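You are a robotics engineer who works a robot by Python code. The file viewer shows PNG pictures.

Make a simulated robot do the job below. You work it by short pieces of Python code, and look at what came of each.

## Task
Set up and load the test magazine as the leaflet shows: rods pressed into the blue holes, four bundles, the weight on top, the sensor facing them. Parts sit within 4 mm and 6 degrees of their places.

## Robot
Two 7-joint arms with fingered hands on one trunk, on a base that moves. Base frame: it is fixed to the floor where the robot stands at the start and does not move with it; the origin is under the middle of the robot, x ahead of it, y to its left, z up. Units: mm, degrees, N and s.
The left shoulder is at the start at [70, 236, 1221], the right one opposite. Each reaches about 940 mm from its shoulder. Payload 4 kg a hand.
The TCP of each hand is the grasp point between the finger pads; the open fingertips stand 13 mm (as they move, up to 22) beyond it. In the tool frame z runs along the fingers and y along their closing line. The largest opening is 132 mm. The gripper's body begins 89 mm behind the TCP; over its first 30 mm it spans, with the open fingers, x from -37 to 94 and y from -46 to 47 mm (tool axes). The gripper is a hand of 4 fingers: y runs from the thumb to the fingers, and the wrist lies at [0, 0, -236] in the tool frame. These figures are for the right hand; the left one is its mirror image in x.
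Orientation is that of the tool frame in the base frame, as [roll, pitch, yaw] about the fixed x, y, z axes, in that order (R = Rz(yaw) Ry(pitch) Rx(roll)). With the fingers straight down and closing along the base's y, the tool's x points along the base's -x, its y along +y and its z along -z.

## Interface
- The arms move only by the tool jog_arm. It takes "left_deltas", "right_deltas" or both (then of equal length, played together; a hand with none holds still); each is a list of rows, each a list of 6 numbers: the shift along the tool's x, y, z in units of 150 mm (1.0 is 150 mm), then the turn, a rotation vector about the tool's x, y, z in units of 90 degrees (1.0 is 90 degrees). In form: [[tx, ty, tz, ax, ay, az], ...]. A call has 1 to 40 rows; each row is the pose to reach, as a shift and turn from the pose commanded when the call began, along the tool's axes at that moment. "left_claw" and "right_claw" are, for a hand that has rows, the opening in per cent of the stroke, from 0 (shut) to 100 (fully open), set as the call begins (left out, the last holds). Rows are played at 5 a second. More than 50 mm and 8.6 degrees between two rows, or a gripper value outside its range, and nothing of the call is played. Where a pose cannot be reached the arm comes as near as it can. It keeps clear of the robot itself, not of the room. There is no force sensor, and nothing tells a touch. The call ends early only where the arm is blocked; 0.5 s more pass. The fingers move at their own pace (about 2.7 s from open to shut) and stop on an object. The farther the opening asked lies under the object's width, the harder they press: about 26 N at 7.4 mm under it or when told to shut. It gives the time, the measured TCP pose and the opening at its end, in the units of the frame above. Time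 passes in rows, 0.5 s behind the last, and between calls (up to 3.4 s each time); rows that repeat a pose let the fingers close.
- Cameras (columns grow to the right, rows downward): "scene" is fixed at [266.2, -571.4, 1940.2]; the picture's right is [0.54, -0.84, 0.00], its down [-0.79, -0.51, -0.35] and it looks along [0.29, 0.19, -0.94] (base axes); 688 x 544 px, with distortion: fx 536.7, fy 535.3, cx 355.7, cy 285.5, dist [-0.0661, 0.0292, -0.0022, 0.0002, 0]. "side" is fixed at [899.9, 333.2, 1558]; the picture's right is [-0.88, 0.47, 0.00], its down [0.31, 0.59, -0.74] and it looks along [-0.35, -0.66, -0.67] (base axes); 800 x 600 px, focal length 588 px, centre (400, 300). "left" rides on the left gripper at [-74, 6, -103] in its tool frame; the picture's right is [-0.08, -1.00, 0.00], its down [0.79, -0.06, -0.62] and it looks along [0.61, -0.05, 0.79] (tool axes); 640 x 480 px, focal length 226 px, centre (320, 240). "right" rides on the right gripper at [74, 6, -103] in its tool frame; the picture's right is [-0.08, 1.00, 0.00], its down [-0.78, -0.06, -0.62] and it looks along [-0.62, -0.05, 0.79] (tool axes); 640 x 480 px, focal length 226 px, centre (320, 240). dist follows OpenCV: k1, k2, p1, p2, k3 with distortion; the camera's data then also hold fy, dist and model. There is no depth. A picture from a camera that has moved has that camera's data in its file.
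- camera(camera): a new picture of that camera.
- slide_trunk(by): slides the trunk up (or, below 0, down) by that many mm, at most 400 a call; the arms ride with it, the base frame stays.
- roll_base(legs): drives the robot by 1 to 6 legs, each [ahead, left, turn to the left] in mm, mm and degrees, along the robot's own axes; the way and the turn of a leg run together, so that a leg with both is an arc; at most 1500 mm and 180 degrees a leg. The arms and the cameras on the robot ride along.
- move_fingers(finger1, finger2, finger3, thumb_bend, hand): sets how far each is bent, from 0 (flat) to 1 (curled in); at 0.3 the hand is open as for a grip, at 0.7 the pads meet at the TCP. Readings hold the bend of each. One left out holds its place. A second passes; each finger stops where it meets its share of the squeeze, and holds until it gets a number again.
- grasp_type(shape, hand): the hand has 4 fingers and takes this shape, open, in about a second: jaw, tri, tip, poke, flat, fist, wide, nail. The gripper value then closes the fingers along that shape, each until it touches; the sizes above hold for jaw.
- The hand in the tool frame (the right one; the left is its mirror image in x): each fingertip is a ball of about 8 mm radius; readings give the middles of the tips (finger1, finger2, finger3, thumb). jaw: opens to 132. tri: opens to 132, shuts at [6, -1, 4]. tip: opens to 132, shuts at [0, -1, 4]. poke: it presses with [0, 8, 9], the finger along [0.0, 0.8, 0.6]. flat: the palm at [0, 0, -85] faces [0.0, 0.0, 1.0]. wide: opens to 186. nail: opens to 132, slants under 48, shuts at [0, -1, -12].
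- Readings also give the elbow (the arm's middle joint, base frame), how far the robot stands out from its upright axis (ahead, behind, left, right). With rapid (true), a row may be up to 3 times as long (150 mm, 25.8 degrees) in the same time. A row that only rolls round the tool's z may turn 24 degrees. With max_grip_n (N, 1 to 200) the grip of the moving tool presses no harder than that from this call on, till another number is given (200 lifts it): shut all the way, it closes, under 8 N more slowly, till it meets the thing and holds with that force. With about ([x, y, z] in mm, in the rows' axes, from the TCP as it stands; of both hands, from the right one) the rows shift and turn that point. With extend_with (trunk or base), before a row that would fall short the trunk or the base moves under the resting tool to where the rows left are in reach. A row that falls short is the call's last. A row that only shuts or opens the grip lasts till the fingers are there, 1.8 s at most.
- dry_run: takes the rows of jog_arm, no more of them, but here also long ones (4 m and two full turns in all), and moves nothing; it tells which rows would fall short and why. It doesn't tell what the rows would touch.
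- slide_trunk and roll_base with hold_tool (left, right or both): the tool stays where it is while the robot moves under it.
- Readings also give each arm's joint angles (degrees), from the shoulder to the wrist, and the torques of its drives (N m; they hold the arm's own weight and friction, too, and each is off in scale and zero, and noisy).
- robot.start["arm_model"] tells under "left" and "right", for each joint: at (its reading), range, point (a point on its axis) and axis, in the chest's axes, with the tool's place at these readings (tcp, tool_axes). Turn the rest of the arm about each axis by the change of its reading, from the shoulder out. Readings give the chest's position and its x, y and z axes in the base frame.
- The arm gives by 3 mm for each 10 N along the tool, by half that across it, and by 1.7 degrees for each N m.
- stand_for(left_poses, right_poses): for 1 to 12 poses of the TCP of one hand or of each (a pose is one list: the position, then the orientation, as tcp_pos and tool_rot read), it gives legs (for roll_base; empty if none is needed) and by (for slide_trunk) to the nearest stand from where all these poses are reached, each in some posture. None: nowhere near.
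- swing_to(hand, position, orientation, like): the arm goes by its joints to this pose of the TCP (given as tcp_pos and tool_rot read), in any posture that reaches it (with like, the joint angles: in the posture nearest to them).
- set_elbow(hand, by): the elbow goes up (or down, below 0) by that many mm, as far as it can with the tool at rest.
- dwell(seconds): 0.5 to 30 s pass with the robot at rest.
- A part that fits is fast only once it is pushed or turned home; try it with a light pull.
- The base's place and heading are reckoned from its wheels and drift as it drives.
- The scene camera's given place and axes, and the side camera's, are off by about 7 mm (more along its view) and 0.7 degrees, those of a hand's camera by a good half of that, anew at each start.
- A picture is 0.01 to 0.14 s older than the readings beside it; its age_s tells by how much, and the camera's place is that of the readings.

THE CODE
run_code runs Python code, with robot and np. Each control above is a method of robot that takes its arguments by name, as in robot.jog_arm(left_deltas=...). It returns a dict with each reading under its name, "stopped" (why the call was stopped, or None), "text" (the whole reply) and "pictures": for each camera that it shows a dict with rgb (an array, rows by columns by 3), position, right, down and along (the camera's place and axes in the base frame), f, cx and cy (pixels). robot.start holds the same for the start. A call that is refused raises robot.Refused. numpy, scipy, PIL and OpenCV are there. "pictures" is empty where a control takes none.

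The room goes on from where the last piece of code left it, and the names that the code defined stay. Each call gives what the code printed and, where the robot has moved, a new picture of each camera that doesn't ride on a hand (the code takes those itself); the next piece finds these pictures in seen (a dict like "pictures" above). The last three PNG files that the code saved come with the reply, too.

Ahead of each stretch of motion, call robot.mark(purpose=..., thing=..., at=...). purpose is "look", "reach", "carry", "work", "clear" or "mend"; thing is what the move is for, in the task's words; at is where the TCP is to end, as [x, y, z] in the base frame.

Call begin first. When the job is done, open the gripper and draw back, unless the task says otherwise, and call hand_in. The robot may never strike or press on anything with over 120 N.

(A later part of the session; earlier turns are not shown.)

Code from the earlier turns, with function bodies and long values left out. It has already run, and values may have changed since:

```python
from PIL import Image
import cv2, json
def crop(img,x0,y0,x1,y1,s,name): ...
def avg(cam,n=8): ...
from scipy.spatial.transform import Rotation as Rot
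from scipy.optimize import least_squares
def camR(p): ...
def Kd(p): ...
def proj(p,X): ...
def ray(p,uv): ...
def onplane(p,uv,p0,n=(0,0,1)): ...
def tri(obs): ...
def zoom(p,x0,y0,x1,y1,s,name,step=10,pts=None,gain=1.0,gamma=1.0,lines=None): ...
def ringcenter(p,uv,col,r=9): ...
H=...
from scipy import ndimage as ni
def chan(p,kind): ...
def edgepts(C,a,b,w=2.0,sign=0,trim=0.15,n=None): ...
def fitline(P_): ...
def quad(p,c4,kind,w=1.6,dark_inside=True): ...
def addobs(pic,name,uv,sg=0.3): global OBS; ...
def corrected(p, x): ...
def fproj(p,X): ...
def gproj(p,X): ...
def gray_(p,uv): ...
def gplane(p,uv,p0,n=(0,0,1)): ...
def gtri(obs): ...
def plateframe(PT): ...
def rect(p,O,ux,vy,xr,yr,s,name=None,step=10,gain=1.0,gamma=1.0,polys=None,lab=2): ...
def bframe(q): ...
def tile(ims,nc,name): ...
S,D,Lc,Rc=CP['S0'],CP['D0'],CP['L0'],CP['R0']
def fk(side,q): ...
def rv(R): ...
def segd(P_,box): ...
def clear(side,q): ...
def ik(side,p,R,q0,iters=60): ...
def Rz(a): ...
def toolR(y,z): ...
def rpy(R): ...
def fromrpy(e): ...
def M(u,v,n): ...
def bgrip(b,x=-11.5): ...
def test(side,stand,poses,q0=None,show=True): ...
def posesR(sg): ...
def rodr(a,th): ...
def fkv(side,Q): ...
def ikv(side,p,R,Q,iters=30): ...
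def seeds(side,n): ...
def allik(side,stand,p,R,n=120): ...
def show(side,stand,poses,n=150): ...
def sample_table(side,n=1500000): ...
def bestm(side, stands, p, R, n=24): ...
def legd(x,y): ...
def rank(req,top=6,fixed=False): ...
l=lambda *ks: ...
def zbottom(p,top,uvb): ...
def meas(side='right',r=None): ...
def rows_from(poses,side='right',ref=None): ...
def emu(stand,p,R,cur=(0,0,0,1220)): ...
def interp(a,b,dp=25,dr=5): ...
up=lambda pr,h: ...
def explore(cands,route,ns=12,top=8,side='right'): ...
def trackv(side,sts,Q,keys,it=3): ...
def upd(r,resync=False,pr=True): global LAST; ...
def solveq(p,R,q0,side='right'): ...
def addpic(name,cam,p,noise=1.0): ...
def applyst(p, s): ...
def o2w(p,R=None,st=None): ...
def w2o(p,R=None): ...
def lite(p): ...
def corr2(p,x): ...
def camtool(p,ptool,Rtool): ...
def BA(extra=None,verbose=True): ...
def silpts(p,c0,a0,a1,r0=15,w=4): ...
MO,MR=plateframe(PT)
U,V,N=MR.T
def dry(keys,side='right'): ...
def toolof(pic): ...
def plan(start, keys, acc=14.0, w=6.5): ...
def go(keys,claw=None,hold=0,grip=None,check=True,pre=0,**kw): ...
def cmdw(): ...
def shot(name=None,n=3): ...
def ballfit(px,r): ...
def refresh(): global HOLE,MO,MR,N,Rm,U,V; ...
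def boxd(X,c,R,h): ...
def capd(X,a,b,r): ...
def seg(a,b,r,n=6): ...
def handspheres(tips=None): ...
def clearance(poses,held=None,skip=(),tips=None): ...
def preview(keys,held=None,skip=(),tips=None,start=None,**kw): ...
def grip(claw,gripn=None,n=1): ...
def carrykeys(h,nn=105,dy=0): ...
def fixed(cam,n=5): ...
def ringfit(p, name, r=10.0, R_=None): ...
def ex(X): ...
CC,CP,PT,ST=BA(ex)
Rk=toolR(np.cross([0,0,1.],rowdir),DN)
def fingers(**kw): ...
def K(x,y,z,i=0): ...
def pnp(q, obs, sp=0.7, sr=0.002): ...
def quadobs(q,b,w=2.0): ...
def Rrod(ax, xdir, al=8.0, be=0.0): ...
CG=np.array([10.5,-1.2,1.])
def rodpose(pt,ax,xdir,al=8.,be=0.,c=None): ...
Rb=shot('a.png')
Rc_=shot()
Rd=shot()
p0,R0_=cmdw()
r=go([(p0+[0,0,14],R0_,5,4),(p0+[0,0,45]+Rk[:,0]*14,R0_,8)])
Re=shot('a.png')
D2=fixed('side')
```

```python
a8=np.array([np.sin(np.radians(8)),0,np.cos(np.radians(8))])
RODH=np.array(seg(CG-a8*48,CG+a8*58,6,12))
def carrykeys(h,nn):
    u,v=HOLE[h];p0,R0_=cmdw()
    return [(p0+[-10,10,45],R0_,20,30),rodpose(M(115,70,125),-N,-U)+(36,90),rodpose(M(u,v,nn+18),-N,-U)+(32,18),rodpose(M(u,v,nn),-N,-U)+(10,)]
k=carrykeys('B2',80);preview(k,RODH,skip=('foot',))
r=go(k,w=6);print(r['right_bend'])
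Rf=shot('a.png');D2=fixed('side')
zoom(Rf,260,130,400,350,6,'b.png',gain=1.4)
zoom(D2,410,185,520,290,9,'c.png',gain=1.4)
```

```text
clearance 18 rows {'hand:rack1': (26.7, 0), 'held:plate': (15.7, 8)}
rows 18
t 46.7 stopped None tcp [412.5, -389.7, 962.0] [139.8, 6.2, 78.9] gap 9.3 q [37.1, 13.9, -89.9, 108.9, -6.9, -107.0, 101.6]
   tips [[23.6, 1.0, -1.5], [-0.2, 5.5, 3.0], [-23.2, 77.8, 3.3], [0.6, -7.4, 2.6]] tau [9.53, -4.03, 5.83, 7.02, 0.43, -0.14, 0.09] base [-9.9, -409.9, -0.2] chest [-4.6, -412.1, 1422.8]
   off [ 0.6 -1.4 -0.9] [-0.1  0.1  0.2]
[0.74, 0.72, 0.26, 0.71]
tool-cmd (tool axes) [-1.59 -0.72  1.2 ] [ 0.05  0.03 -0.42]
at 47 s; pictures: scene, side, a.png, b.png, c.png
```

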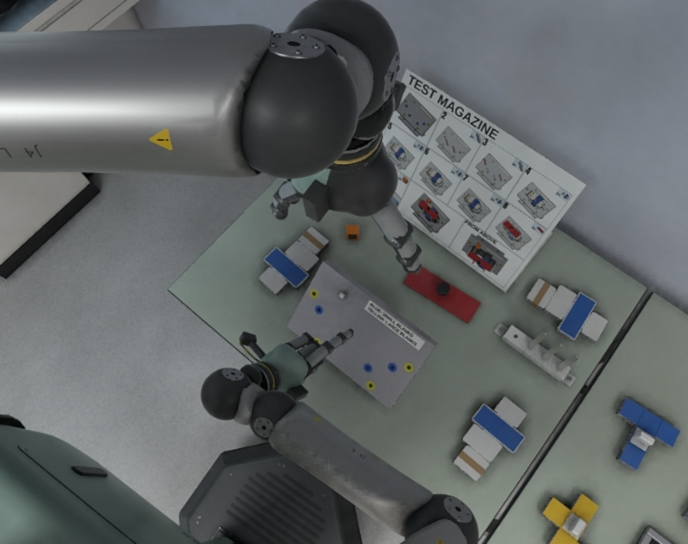

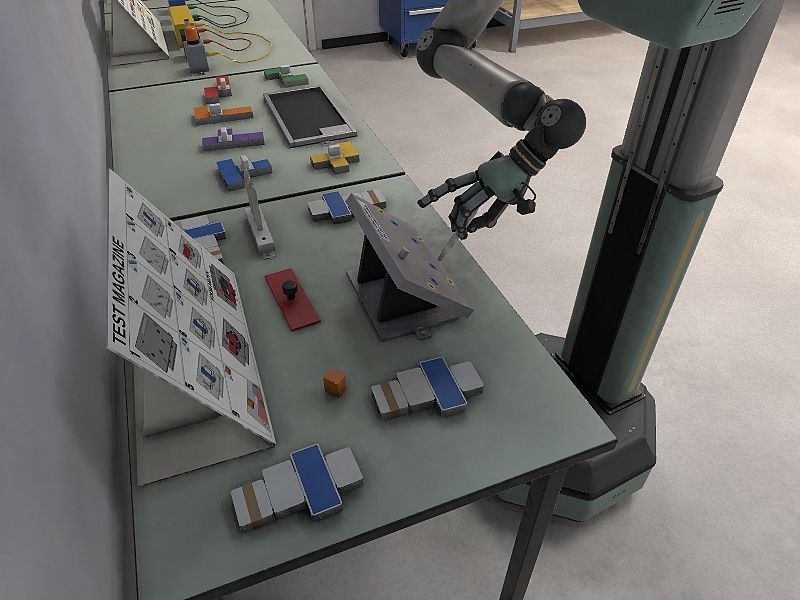

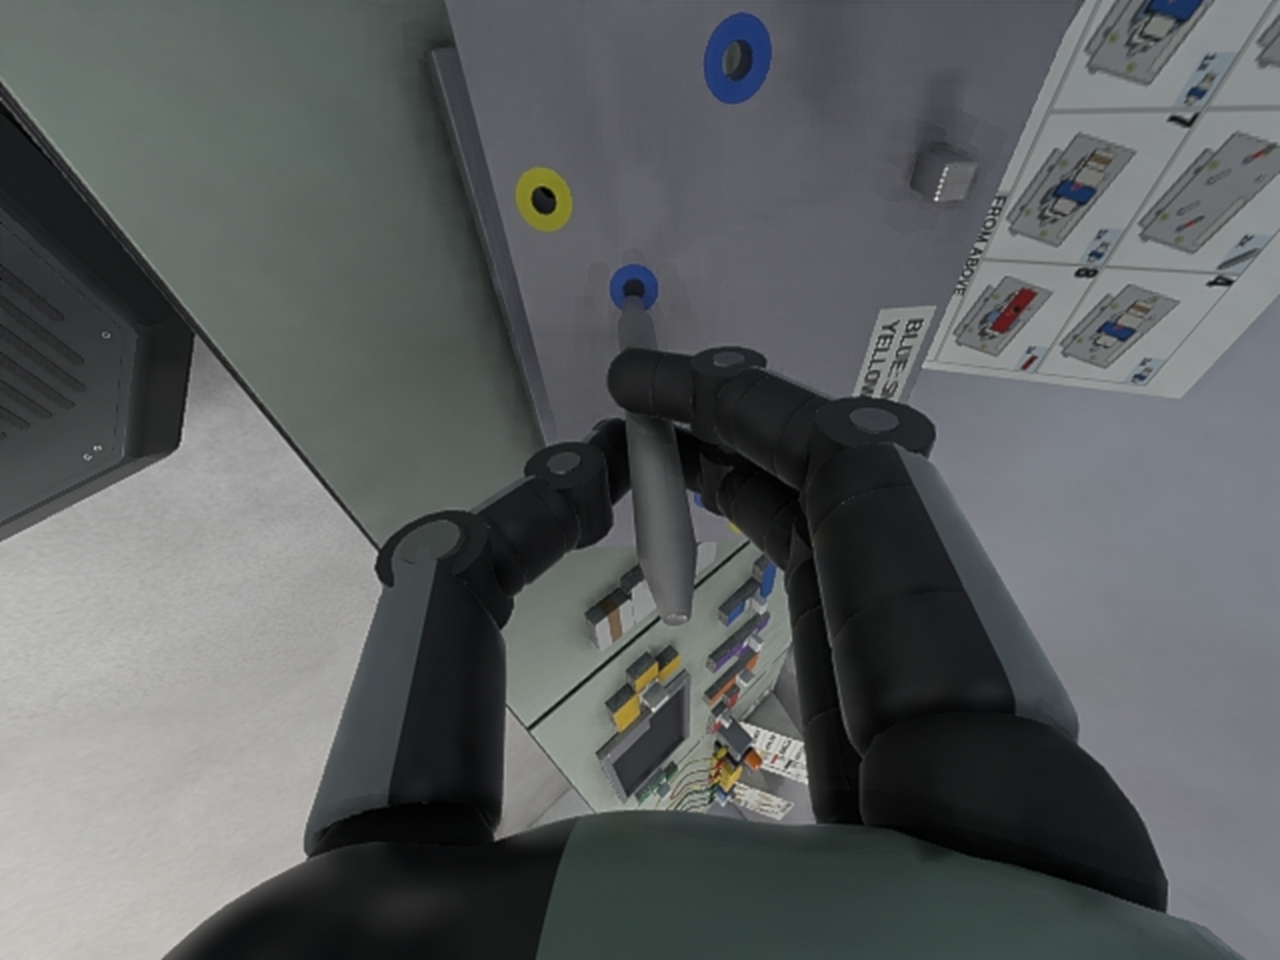

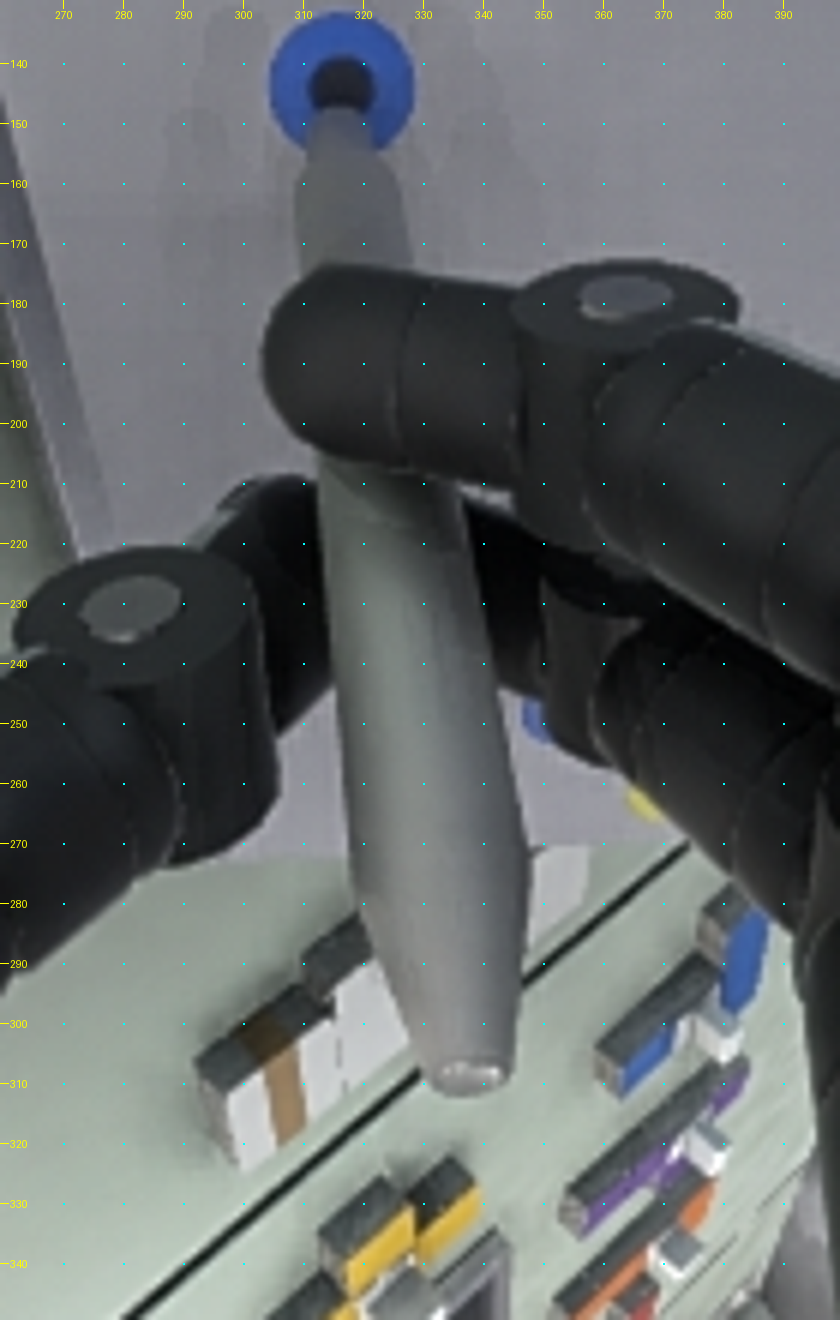

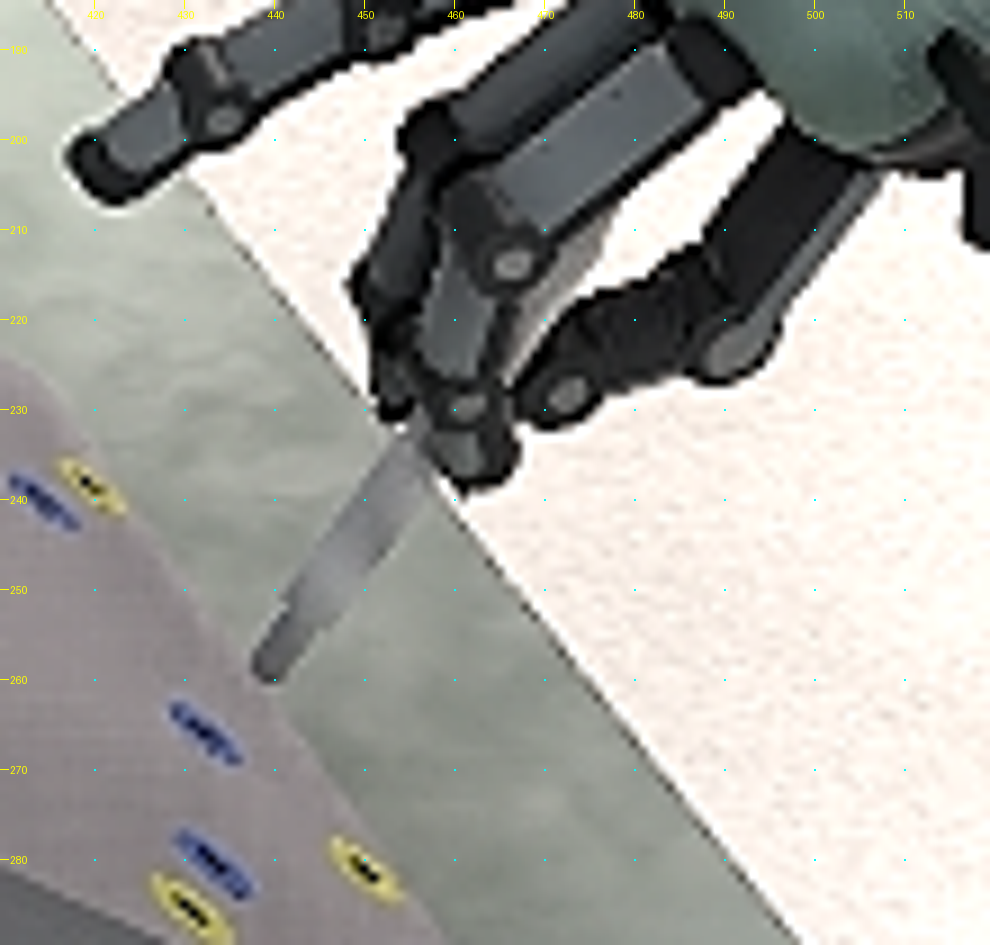

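```python
from scipy.spatial import cKDTree
def platepnp(q,names=None,extra=()):
    for it in range(2):
        obs=list(extra)
        for k in (names or H):
            uv=gproj(q,PT[k])[0]
            if not(5<uv[0]<635 and 0<uv[1]<400): continue
            f=ringfit(q,k,9.3)
            if f is not None and f[3]>=30 and f[4]<0.12 and abs(f[2]-9.3)<0.4: obs.append((PT[k],f[0],0.12 if f[3]>40 else 0.25))
        if it==0: q0=q
        q=pnp(q0,obs,0.9,0.0025)
    print('rings used',len(obs));return q
PROF=dict(L=117.,lp=14.,ch=1.0,rp=3.9,tl=14.,rt=2.9,sc=0.8)
def rodpts(pr):
    # (s from the pin's end, radius)
    nodes=[(0,pr['rp']-pr['ch']),(pr['ch'],pr['rp']),(pr['lp'],pr['rp']),(pr['lp']+.01,6-pr['sc']),(pr['lp']+pr['sc'],6),(pr['L']-pr['tl'],6),(pr['L'],pr['rt'])]
    out=[]
    for (a,b),n in zip(zip(nodes[:-1],nodes[1:]),(2,14,1,2,90,14)):
        out+=[(a[0]+(b[0]-a[0])*f,a[1]+(b[1]-a[1])*f) for f in np.arange(n)/n]
    return np.array(out+[nodes[-1]])
PH=np.linspace(0,2*np.pi,72,endpoint=False)
def rodX(x,pr,i,j):
    sr=rodpts(pr);ax=N+U*x[3]/100+V*x[4]/100;ax/=np.linalg.norm(ax);e1=np.cross(V,ax);e1/=np.linalg.norm(e1);e2=np.cross(ax,e1)
    return M(*x[:3])+sr[i,0,None]*ax+sr[i,1,None]*(np.cos(PH[j])[:,None]*e1+np.sin(PH[j])[:,None]*e2)
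def silhouette(q,x,pr,step=1.0):
    n=len(rodpts(pr));I,J=np.meshgrid(np.arange(n),np.arange(72),indexing='ij');uv=fproj(q,rodX(x,pr,I.ravel(),J.ravel()));o=uv.min(0)-3;s=12
    m=np.zeros(((uv.max(0)-o+3)[::-1]*s).astype(int),np.uint8);g=((uv-o)*s).reshape(n,72,2)
    for i in range(n-1): cv2.fillConvexPoly(m,cv2.convexHull(np.round(g[i:i+2].reshape(-1,2)).astype(np.int32)),1)
    c=max(cv2.findContours(m,cv2.RETR_EXTERNAL,cv2.CHAIN_APPROX_NONE)[0],key=len)[:,0].astype(float)
    t=np.roll(c,-6,0)-np.roll(c,6,0);t/=np.linalg.norm(t,axis=1)[:,None];k=np.arange(0,len(c),int(s*step))
    cp=c[k]/s+o;nn=np.c_[t[k,1],-t[k,0]];ii=cKDTree(uv).query(cp)[1]
    return cp,nn,I.ravel()[ii],J.ravel()[ii]
def findedge(q,cp,nn,w,dark=48):
    img=q['f32'];ss=np.arange(-w-1.5,w+1.51,.1);P_=cp[:,None]+ss[None,:,None]*nn[:,None]
    v=np.stack([ni.map_coordinates(img[...,c],[P_[...,1],P_[...,0]],order=1,mode='nearest') for c in range(3)],-1)
    g=np.linalg.norm(ni.gaussian_filter1d(v,5,axis=1,order=1,mode='nearest'),axis=2)*10;g[:,np.abs(ss)>w]=0
    i=g.argmax(1);ok=(np.abs(ss[i])<w-.05)&(g.max(1)>5)
    lum=v.mean(2);ok&=np.maximum(lum[:,:8].mean(1),lum[:,-8:].mean(1))>dark
    return P_[np.arange(len(cp)),i],ok,g.max(1),lum
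def rodfit(views,x0,free=(),name='b.png',prior=None,ws=(4,3,2,1.5,1.2,1.2)):
    x=np.array(x0,float);pr=dict(PROF)
    for w in ws:
        D_=[]
        for q,mask in views:
            cp,nn,I,J=silhouette(q,x,pr,1.0 if q['f']<300 else .7);e,ok,g,lum=findedge(q,cp,nn,w if q['f']<300 else min(w,1.6));ok&=mask(cp)
            D_.append((q,e[ok],nn[ok],I[ok],J[ok],np.where(I[ok]<20,2.,1.)*np.minimum(1,g[ok]/15)))
        def f(z):
            p2=dict(pr);p2.update(zip(free,z[5:]))
            r=[((fproj(q,rodX(z,p2,I,J))-e)*nn).sum(1)*wt for q,e,nn,I,J,wt in D_]
            r.append([(z[5+i]-PROF[k])/2 for i,k in enumerate(free)]);r.append((z[:5]-x0)/30)
            return np.concatenate(r)
        s=least_squares(f,np.r_[x,[pr[k] for k in free]],loss='cauchy',f_scale=max(.3,w/4));x=s.x[:5];pr.update(zip(free,s.x[5:]))
    print('pin end (u,v,n)',x[:3],'lean u,v deg',np.degrees(x[3:]/100),{k:round(pr[k],2) for k in free},'res',np.median(np.abs(s.fun)).round(2),[len(d[1]) for d in D_])
    ims=[]
    for q,mask in views:
        cp=silhouette(q,x,pr,.5)[0];a=np.floor(cp.min(0)-12).astype(int);b=np.ceil(cp.max(0)+12).astype(int);sc=min(14,1100//(b-a).max())
        ims.append(zoom(q,max(a[0],0),max(a[1],0),b[0],b[1],sc,None,gain=1.5,lines=[cp]))
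    o=Image.new('RGB',(sum(i.size[0] for i in ims),max(i.size[1] for i in ims)));xx=0
    for i in ims: o.paste(i,(xx,0));xx+=i.size[0]
    o.save(name);return x,pr
mh=lambda cp:(cp[:,1]<172)|(cp[:,1]>248)
def msfor(x):
    a=gproj(D,M(*x[:3]))[0];return lambda cp:np.linalg.norm(cp-a,axis=1)<27
D=CP['D0']
Rf=platepnp(Rf,('B1','Y2','B2'))
print((Rf['tool'][0]-cmdw()[0])@MR)
E=gtri([(Rf,(316.2,151.5)),(D2,(438.8,258.8))]);print(E,(E[0]-MO)@MR)
x0=np.r_[(E[0]-MO)@MR,0,5]
x,pr=rodfit([(Rf,mh),(D2,msfor(x0))],x0,free=('L','lp','tl','rt','rp','ch','sc'));print(HOLE['B2'])
```

```text
pnp [ 0.49  0.09 -0.9   0.04 -0.05  0.14] rms 0.05
pnp [ 0.49  0.07 -0.88  0.03 -0.05  0.15] rms 0.05
rings used 3
[ 1.14 -0.29 -0.35]
(array([ 452.31, -371.55,  912.86]), [array([0.4, 0.5]), array([0.1, 0.2])]) [-32.09 -40.27  18.02]
pin end (u,v,n) [-31.59 -40.93  16.53] lean u,v deg [1.76 3.57] {'L': np.float64(118.61), 'lp': np.float64(14.35), 'tl': np.float64(13.64), 'rt': np.float64(2.59), 'rp': np.float64(3.98), 'ch': np.float64(1.47), 'sc': np.float64(1.43)} res 0.13 [190, 69]
[-29.84 -40.5 ]
at 47 s; pictures: b.png
```

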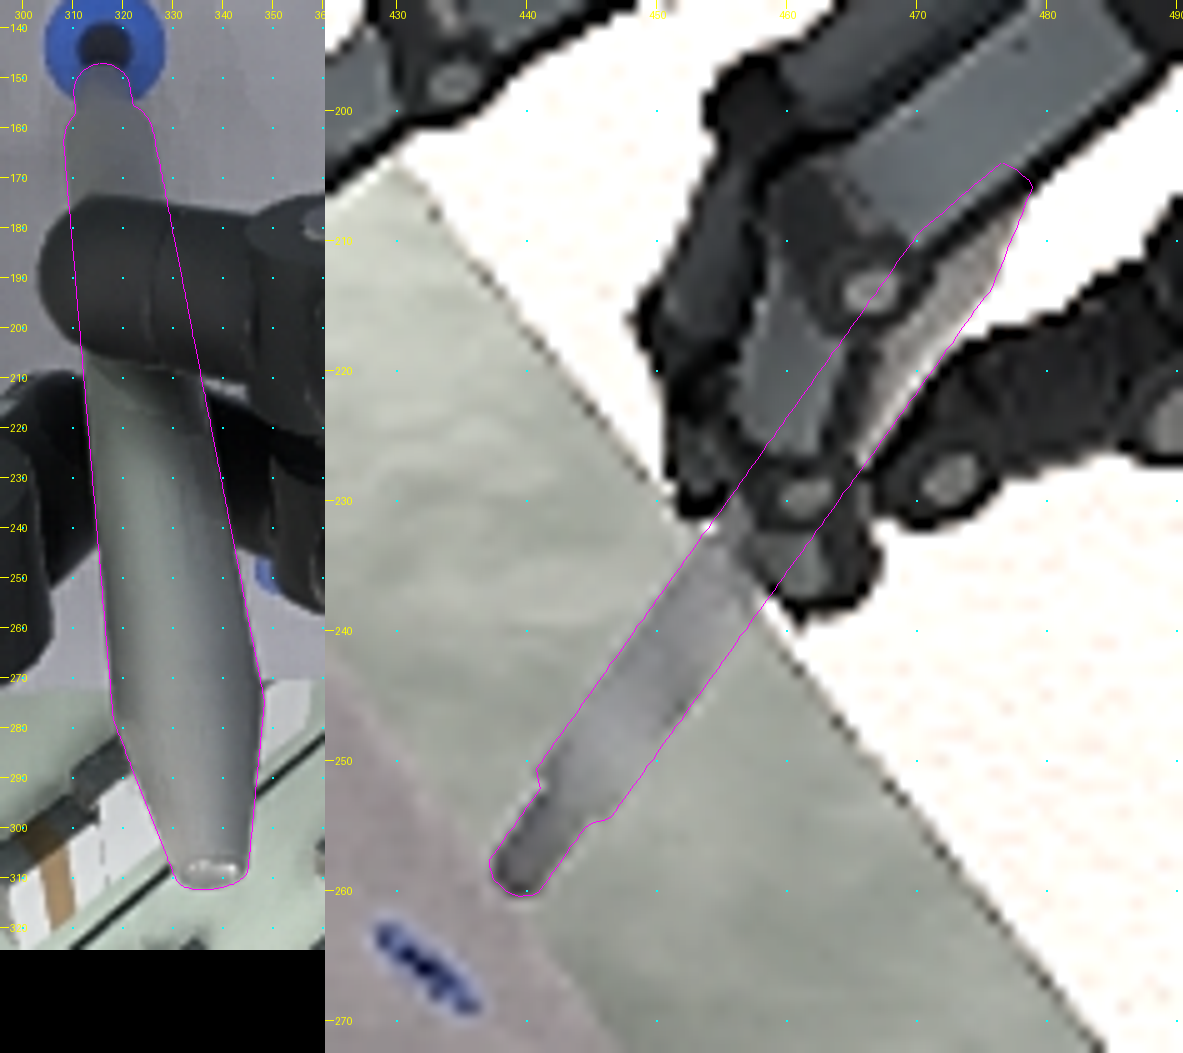

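```python
PROF.update(L=118.3,lp=14.,tl=13.8,rt=2.6,rp=4.0,ch=1.4,sc=1.3)
def aim(x,h,n,gain=1.0,base=None):
    p0,R0_=base or cmdw();E=M(*x[:3]);ax=N+U*x[3]/100+V*x[4]/100;ax/=np.linalg.norm(ax)
    dR=Rot.from_rotvec(np.cross(ax,N)*gain).as_matrix()
    return M(*HOLE[h],n)+dR@(p0-E),dR@R0_
def look(x0,side=True,name='b.png',rings=None):
    global Rq,Dq
    Rq=platepnp(shot(),rings);v=[(Rq,mh)]
    if side: Dq=fixed('side',4);v.append((Dq,msfor(x0)))
    return rodfit(v,np.array(x0,float),name=name)[0]
r=go([aim(x,'B2',3)+(6,)]);print(r['right_bend'])
x=look([*HOLE['B2'],3,0,0],rings=('B1','Y2','B2'));print(x[:2]-HOLE['B2'])
Image.fromarray(Rq['rgb']).resize((1280,960),Image.LANCZOS).save('a.png')
```

```text
rows 3
t 47.6 stopped None tcp [418.1, -389.9, 949.1] [135.8, 7.0, 76.9] gap 9.3 q [40.5, 12.1, -95.5, 104.9, -7.2, -107.2, 107.6]
   tips [[23.6, 1.0, -1.5], [-0.2, 5.5, 3.0], [-23.2, 77.8, 3.3], [0.6, -7.4, 2.6]] tau [9.36, -4.38, 6.66, 7.11, 0.43, -0.37, 0.02] base [-9.9, -409.9, -0.2] chest [-4.5, -412.0, 1422.8]
   off [ 0.6 -1.3 -1.3] [ 0.  -0.3 -0.2]
[0.74, 0.72, 0.26, 0.71]
tool-cmd (tool axes) [-1.43  0.26  0.87] [-0.16 -0.05  0.12]
pnp [ 0.2  -0.07 -0.16  0.02  0.02 -0.  ] rms 0.02
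pnp [ 0.2  -0.06 -0.17  0.02  0.02 -0.  ] rms 0.02
rings used 3
pin end (u,v,n) [-29.42 -39.27   3.04] lean u,v deg [-0.03 -0.29] {} res 0.12 [170, 69]
[0.42 1.23]
at 48 s; pictures: scene, side, b.png, a.png
```

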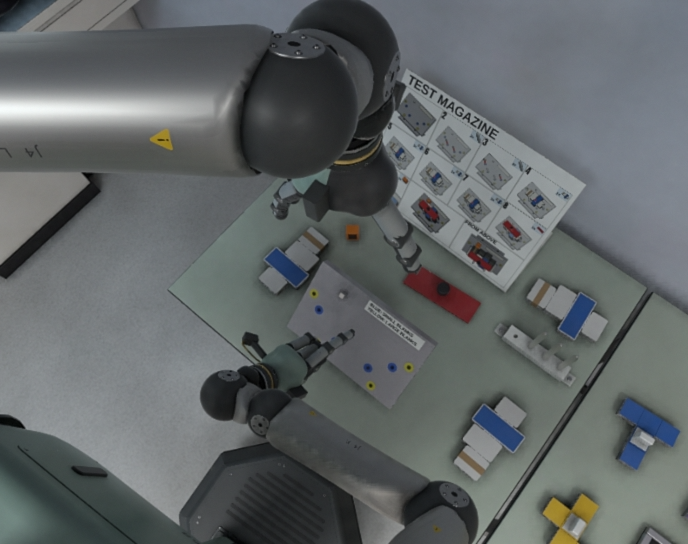

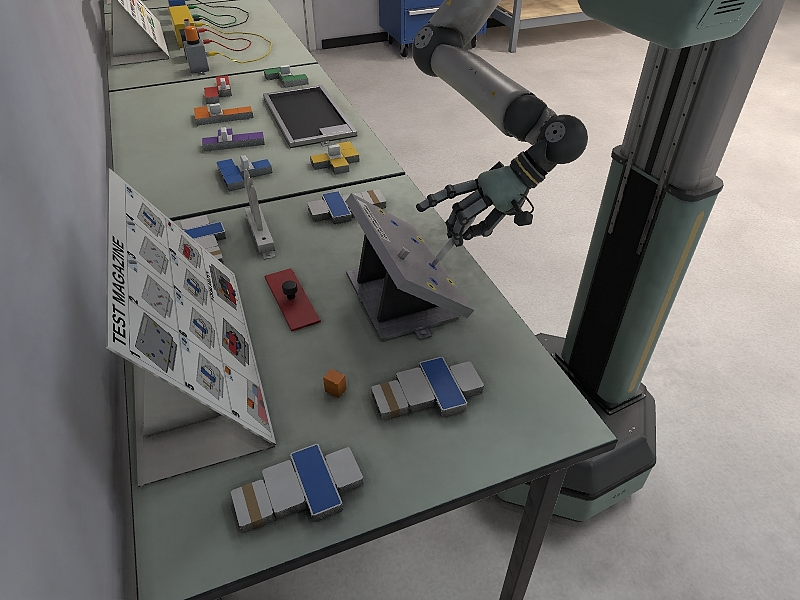

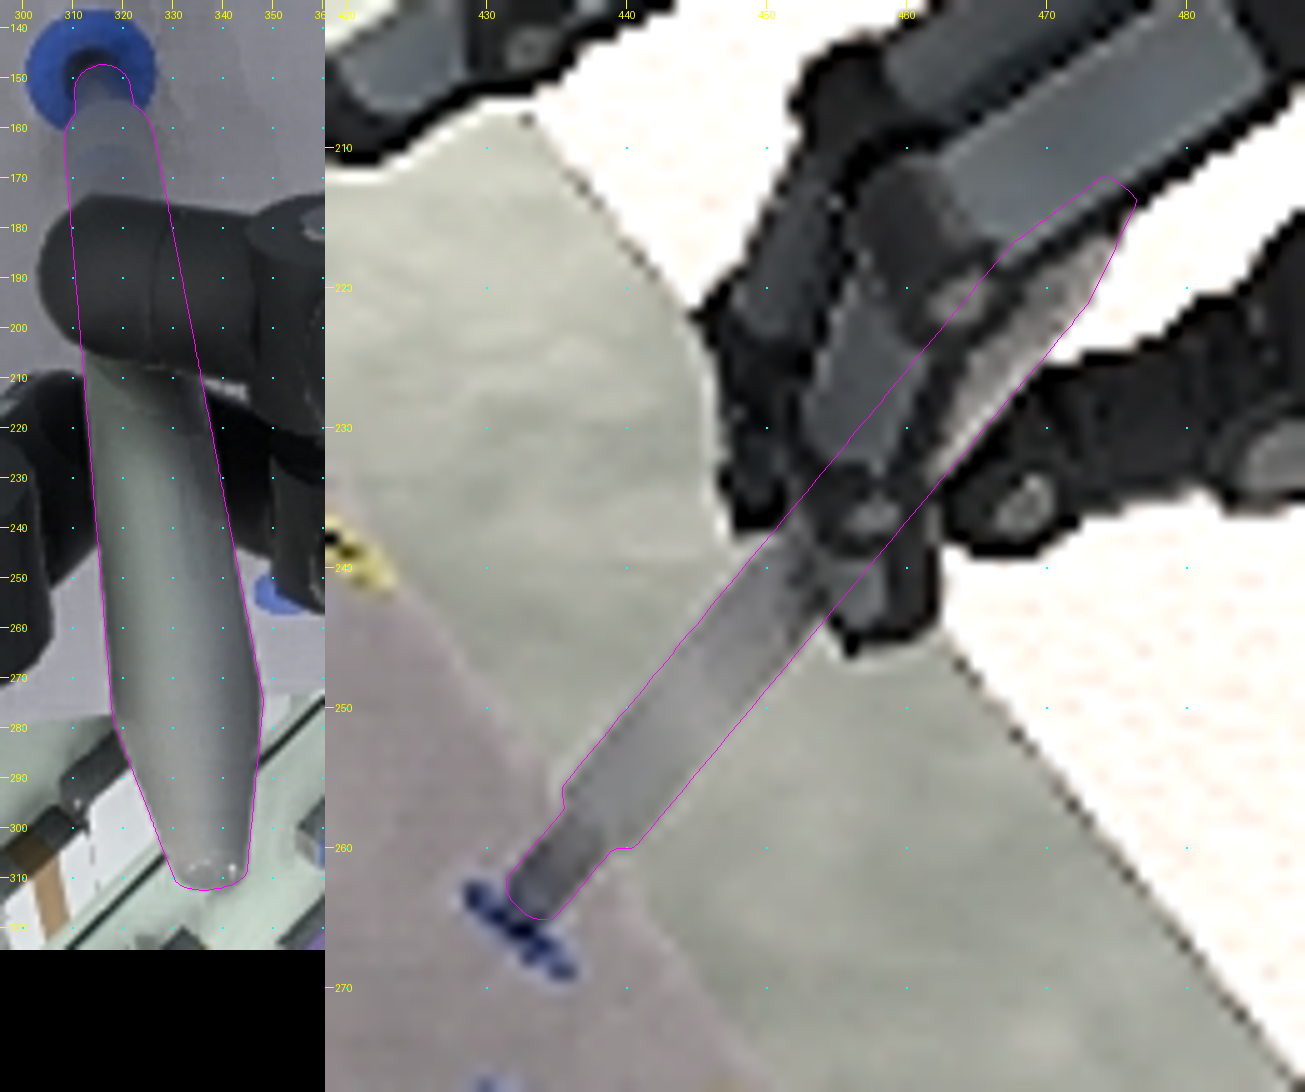

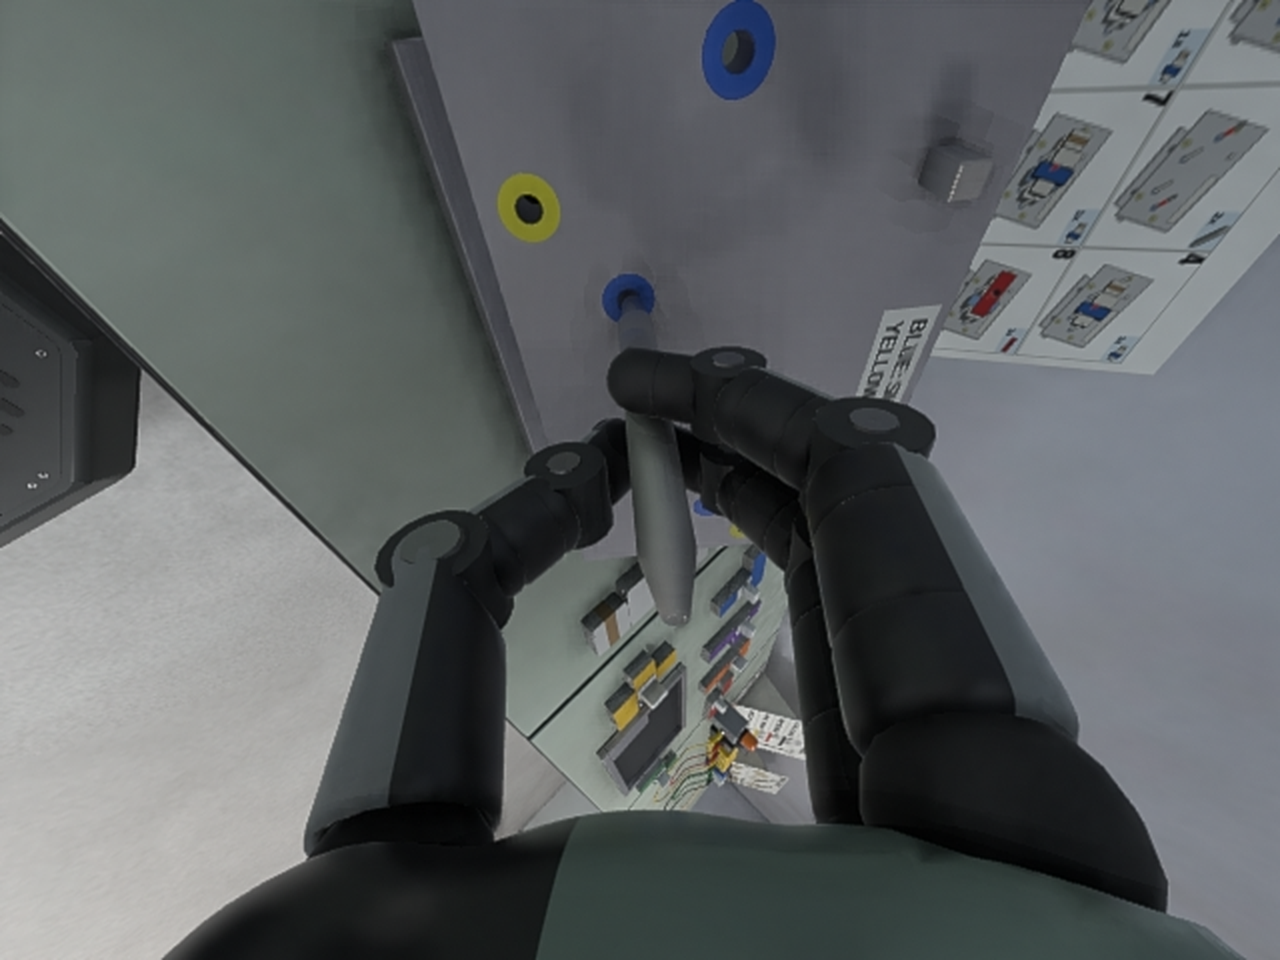

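```python
robot.mark(purpose='work',thing='press the first rod into the lower left blue hole',at=w2o(aim(x,'B2',-16,0)[0]).tolist())
r=go([aim(x,'B2',2,0)+(1.5,),aim(x,'B2',-7,0)+(2.5,)]);print(r['right_bend'])
xb=x.copy();base=cmdw()
mh0=mh
def look2(x0,name='b.png',rings=None):
    # as look, for a pin that is partly inside the plate: only edges above the plate count
    global Rq,Dq
    Rq=platepnp(shot(),rings);Dq=fixed('side',4)
    a=gproj(Dq,M(x0[0],x0[1],0))[0];b=gproj(Dq,M(x0[0],x0[1],10))[0];d=(b-a)/np.linalg.norm(b-a);top=x0[2]+55
    ms=lambda cp:((cp-a)@d>1.5)&((cp-a)@d<top*0.47)
    v0=gproj(Rq,M(x0[0]-4,x0[1],0))[0][1]
    return rodfit([(Rq,lambda cp:((cp[:,1]<172)&(cp[:,1]>v0+2))|(cp[:,1]>248)),(Dq,ms)],np.array(x0,float),name=name,ws=(6,4,3,2,1.5,1.2,1.2))[0]
x=look2([*HOLE['B2'],-7,0,0],rings=('B1','Y2','B2'));print(x[:2]-HOLE['B2'])
zoom(Rq,260,125,400,330,6,'a.png',gain=1.5)
```

```text
rows 5
t 49.1 stopped None tcp [422.0, -389.0, 942.8] [136.1, 7.0, 77.1] gap 9.2 q [40.6, 11.8, -95.7, 103.2, -7.1, -105.7, 107.8]
   tips [[23.6, 1.0, -1.5], [-0.2, 5.5, 3.0], [-23.2, 77.8, 3.3], [0.6, -7.4, 2.6]] tau [9.82, -4.33, 6.46, 5.43, 0.48, -0.31, -0.01] base [-10.0, -409.9, -0.2] chest [-5.5, -412.2, 1423.2]
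   off [-1.  -0.2  0.9] [ 0.1  0.  -0. ]
[0.74, 0.72, 0.26, 0.71]
tool-cmd (tool axes) [-0.75  1.34 -1.  ] [-0.07 -0.04  0.2 ]
pnp [-0.77 -0.32 -0.7   0.03 -0.03 -0.03] rms 0.03
pnp [-0.77 -0.31 -0.71  0.03 -0.03 -0.03] rms 0.03
rings used 3
pin end (u,v,n) [-30.   -40.53  -4.19] lean u,v deg [-1.62 -0.67] {} res 0.12 [166, 50]
[-0.16 -0.02]
at 49 s; pictures: scene, side, b.png, a.png
```

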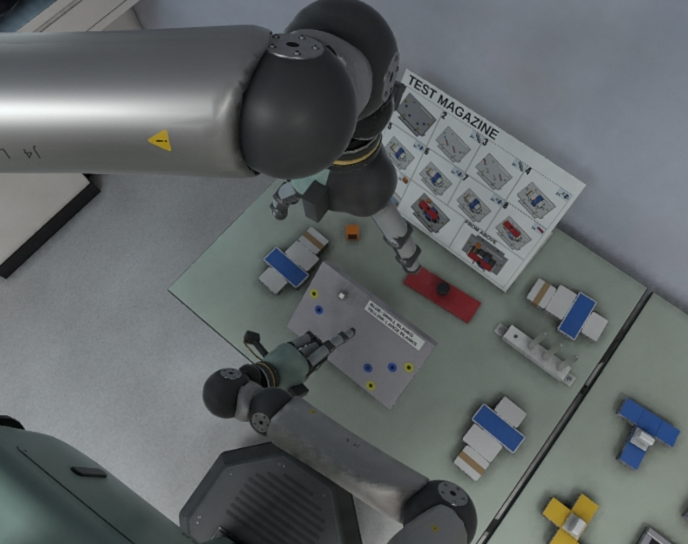

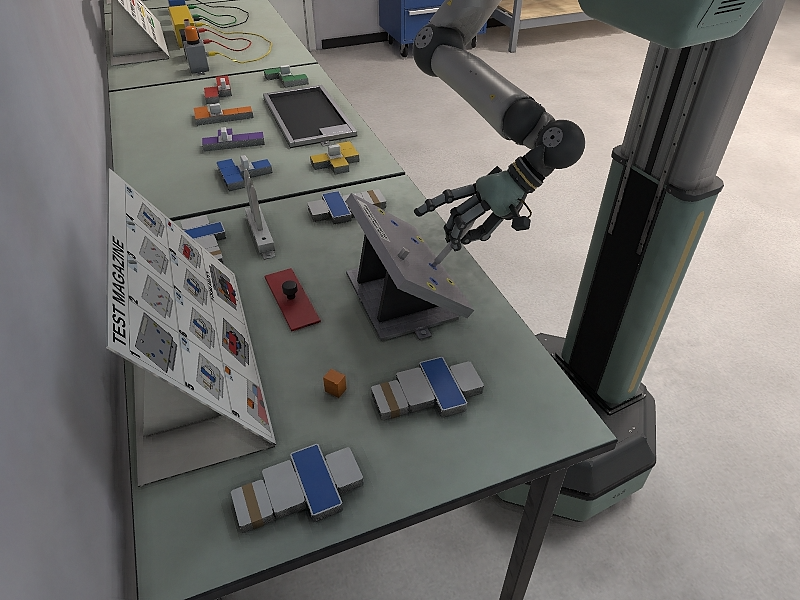

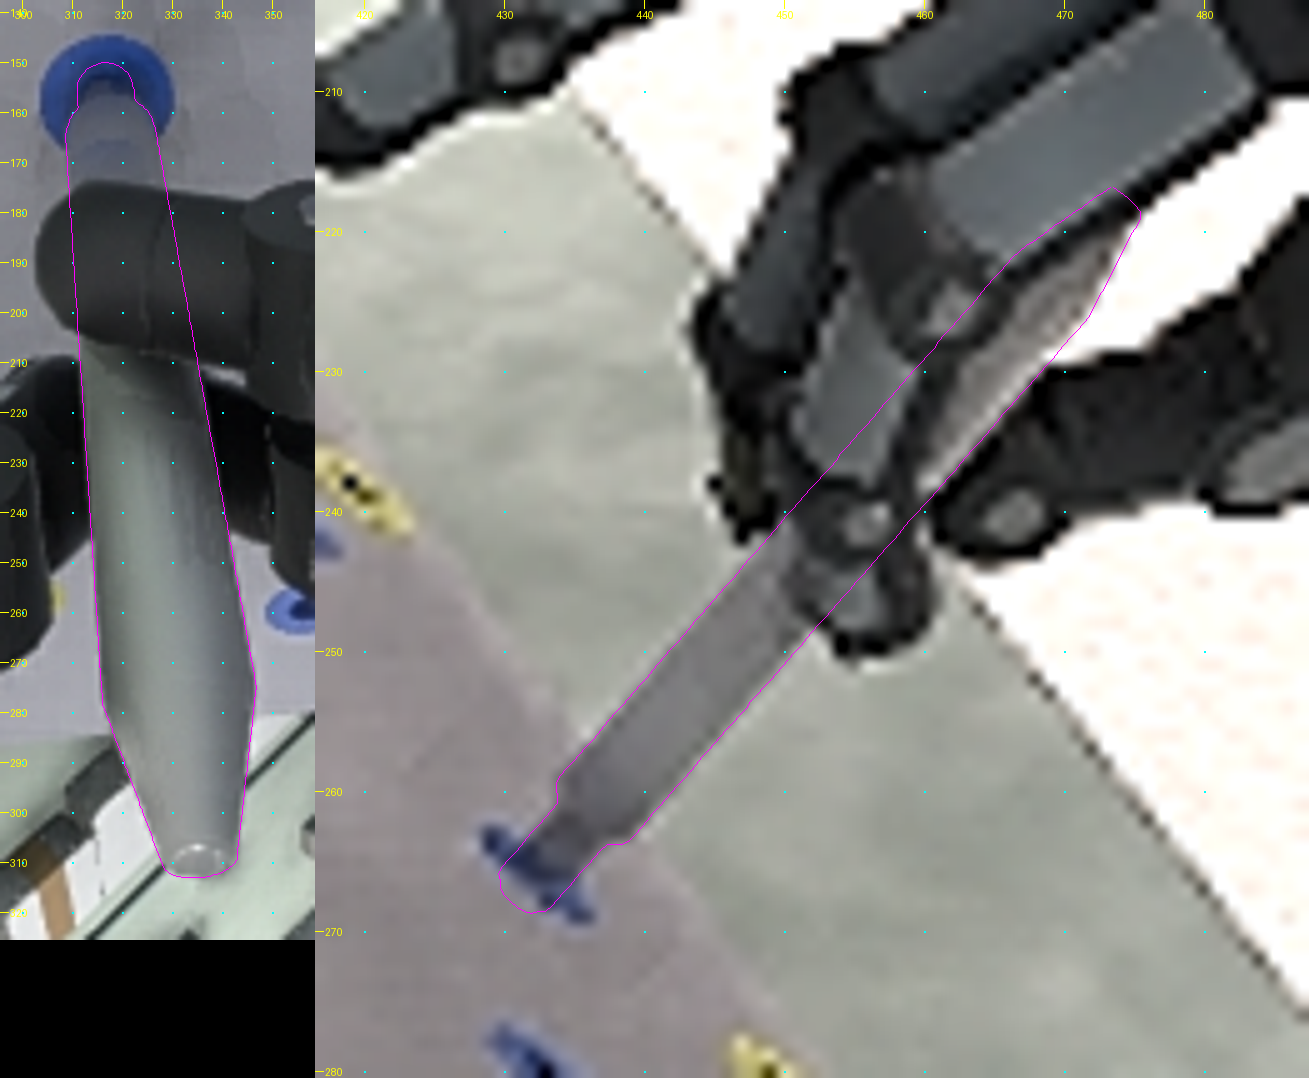

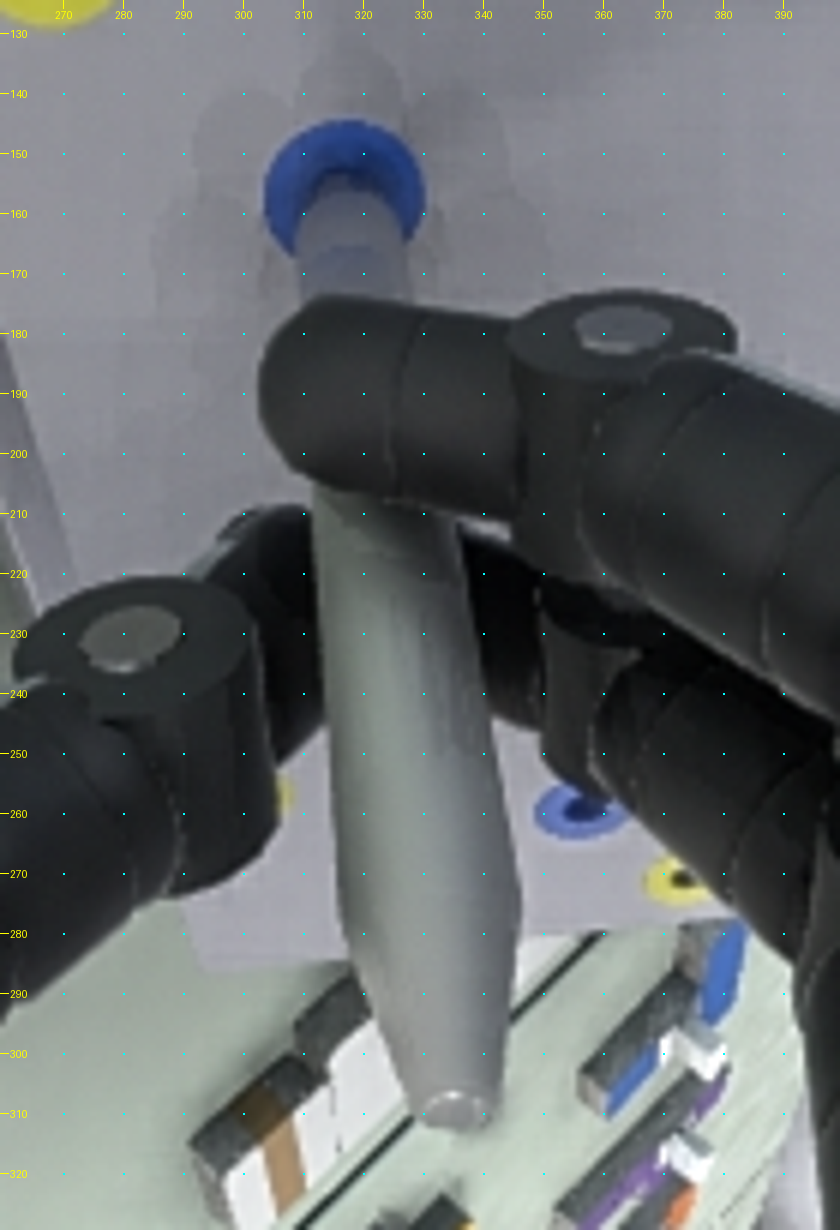

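```python
p0,R0_=cmdw();d=U*1.5+V*0.6
r=go([(p0+d-N*1,R0_,1.5),(p0+d-N*14,R0_,2.5)]);print(r['right_bend'])
x=look2([*HOLE['B2'],-13,0,0],rings=('B1','Y2','B2'));print(x[:2]-HOLE['B2'])
print('hand-cmd',(Rq['tool'][0]-cmdw()[0])@MR)
zoom(Rq,260,125,400,350,6,'a.png',gain=1.5)
```

```text
rows 7
t 51.0 stopped None tcp [430.6, -390.0, 930.6] [136.1, 7.0, 77.0] gap 8.5 q [40.9, 12.0, -96.1, 101.4, -7.0, -103.6, 108.1]
   tips [[23.4, -2.5, 0.6], [0.3, 6.1, 2.6], [-23.2, 77.8, 3.3], [0.2, -7.9, 2.9]] tau [9.49, -3.39, 6.14, 4.68, 0.5, -0.15, 0.04] base [-9.9, -409.9, -0.2] chest [-5.5, -412.3, 1423.2]
   off [-1.7  1.3 -0.9] [ 0.1  0.  -0.1]
[0.75, 0.72, 0.26, 0.71]
tool-cmd (tool axes) [ 0.49 -0.66 -2.34] [-0.08  0.09  0.19]
pnp [ 0.33  0.48  0.23 -0.03  0.    0.03] rms 0.01
pnp [ 0.33  0.47  0.24 -0.03  0.01  0.02] rms 0.01
rings used 2
pin end (u,v,n) [-21.29 -44.11   5.35] lean u,v deg [-21.11   1.15] {} res 0.29 [77, 35]
[ 8.55 -3.6 ]
hand-cmd [-0.32 -0.52  2.43]
at 51 s; pictures: scene, side, b.png, a.png
```

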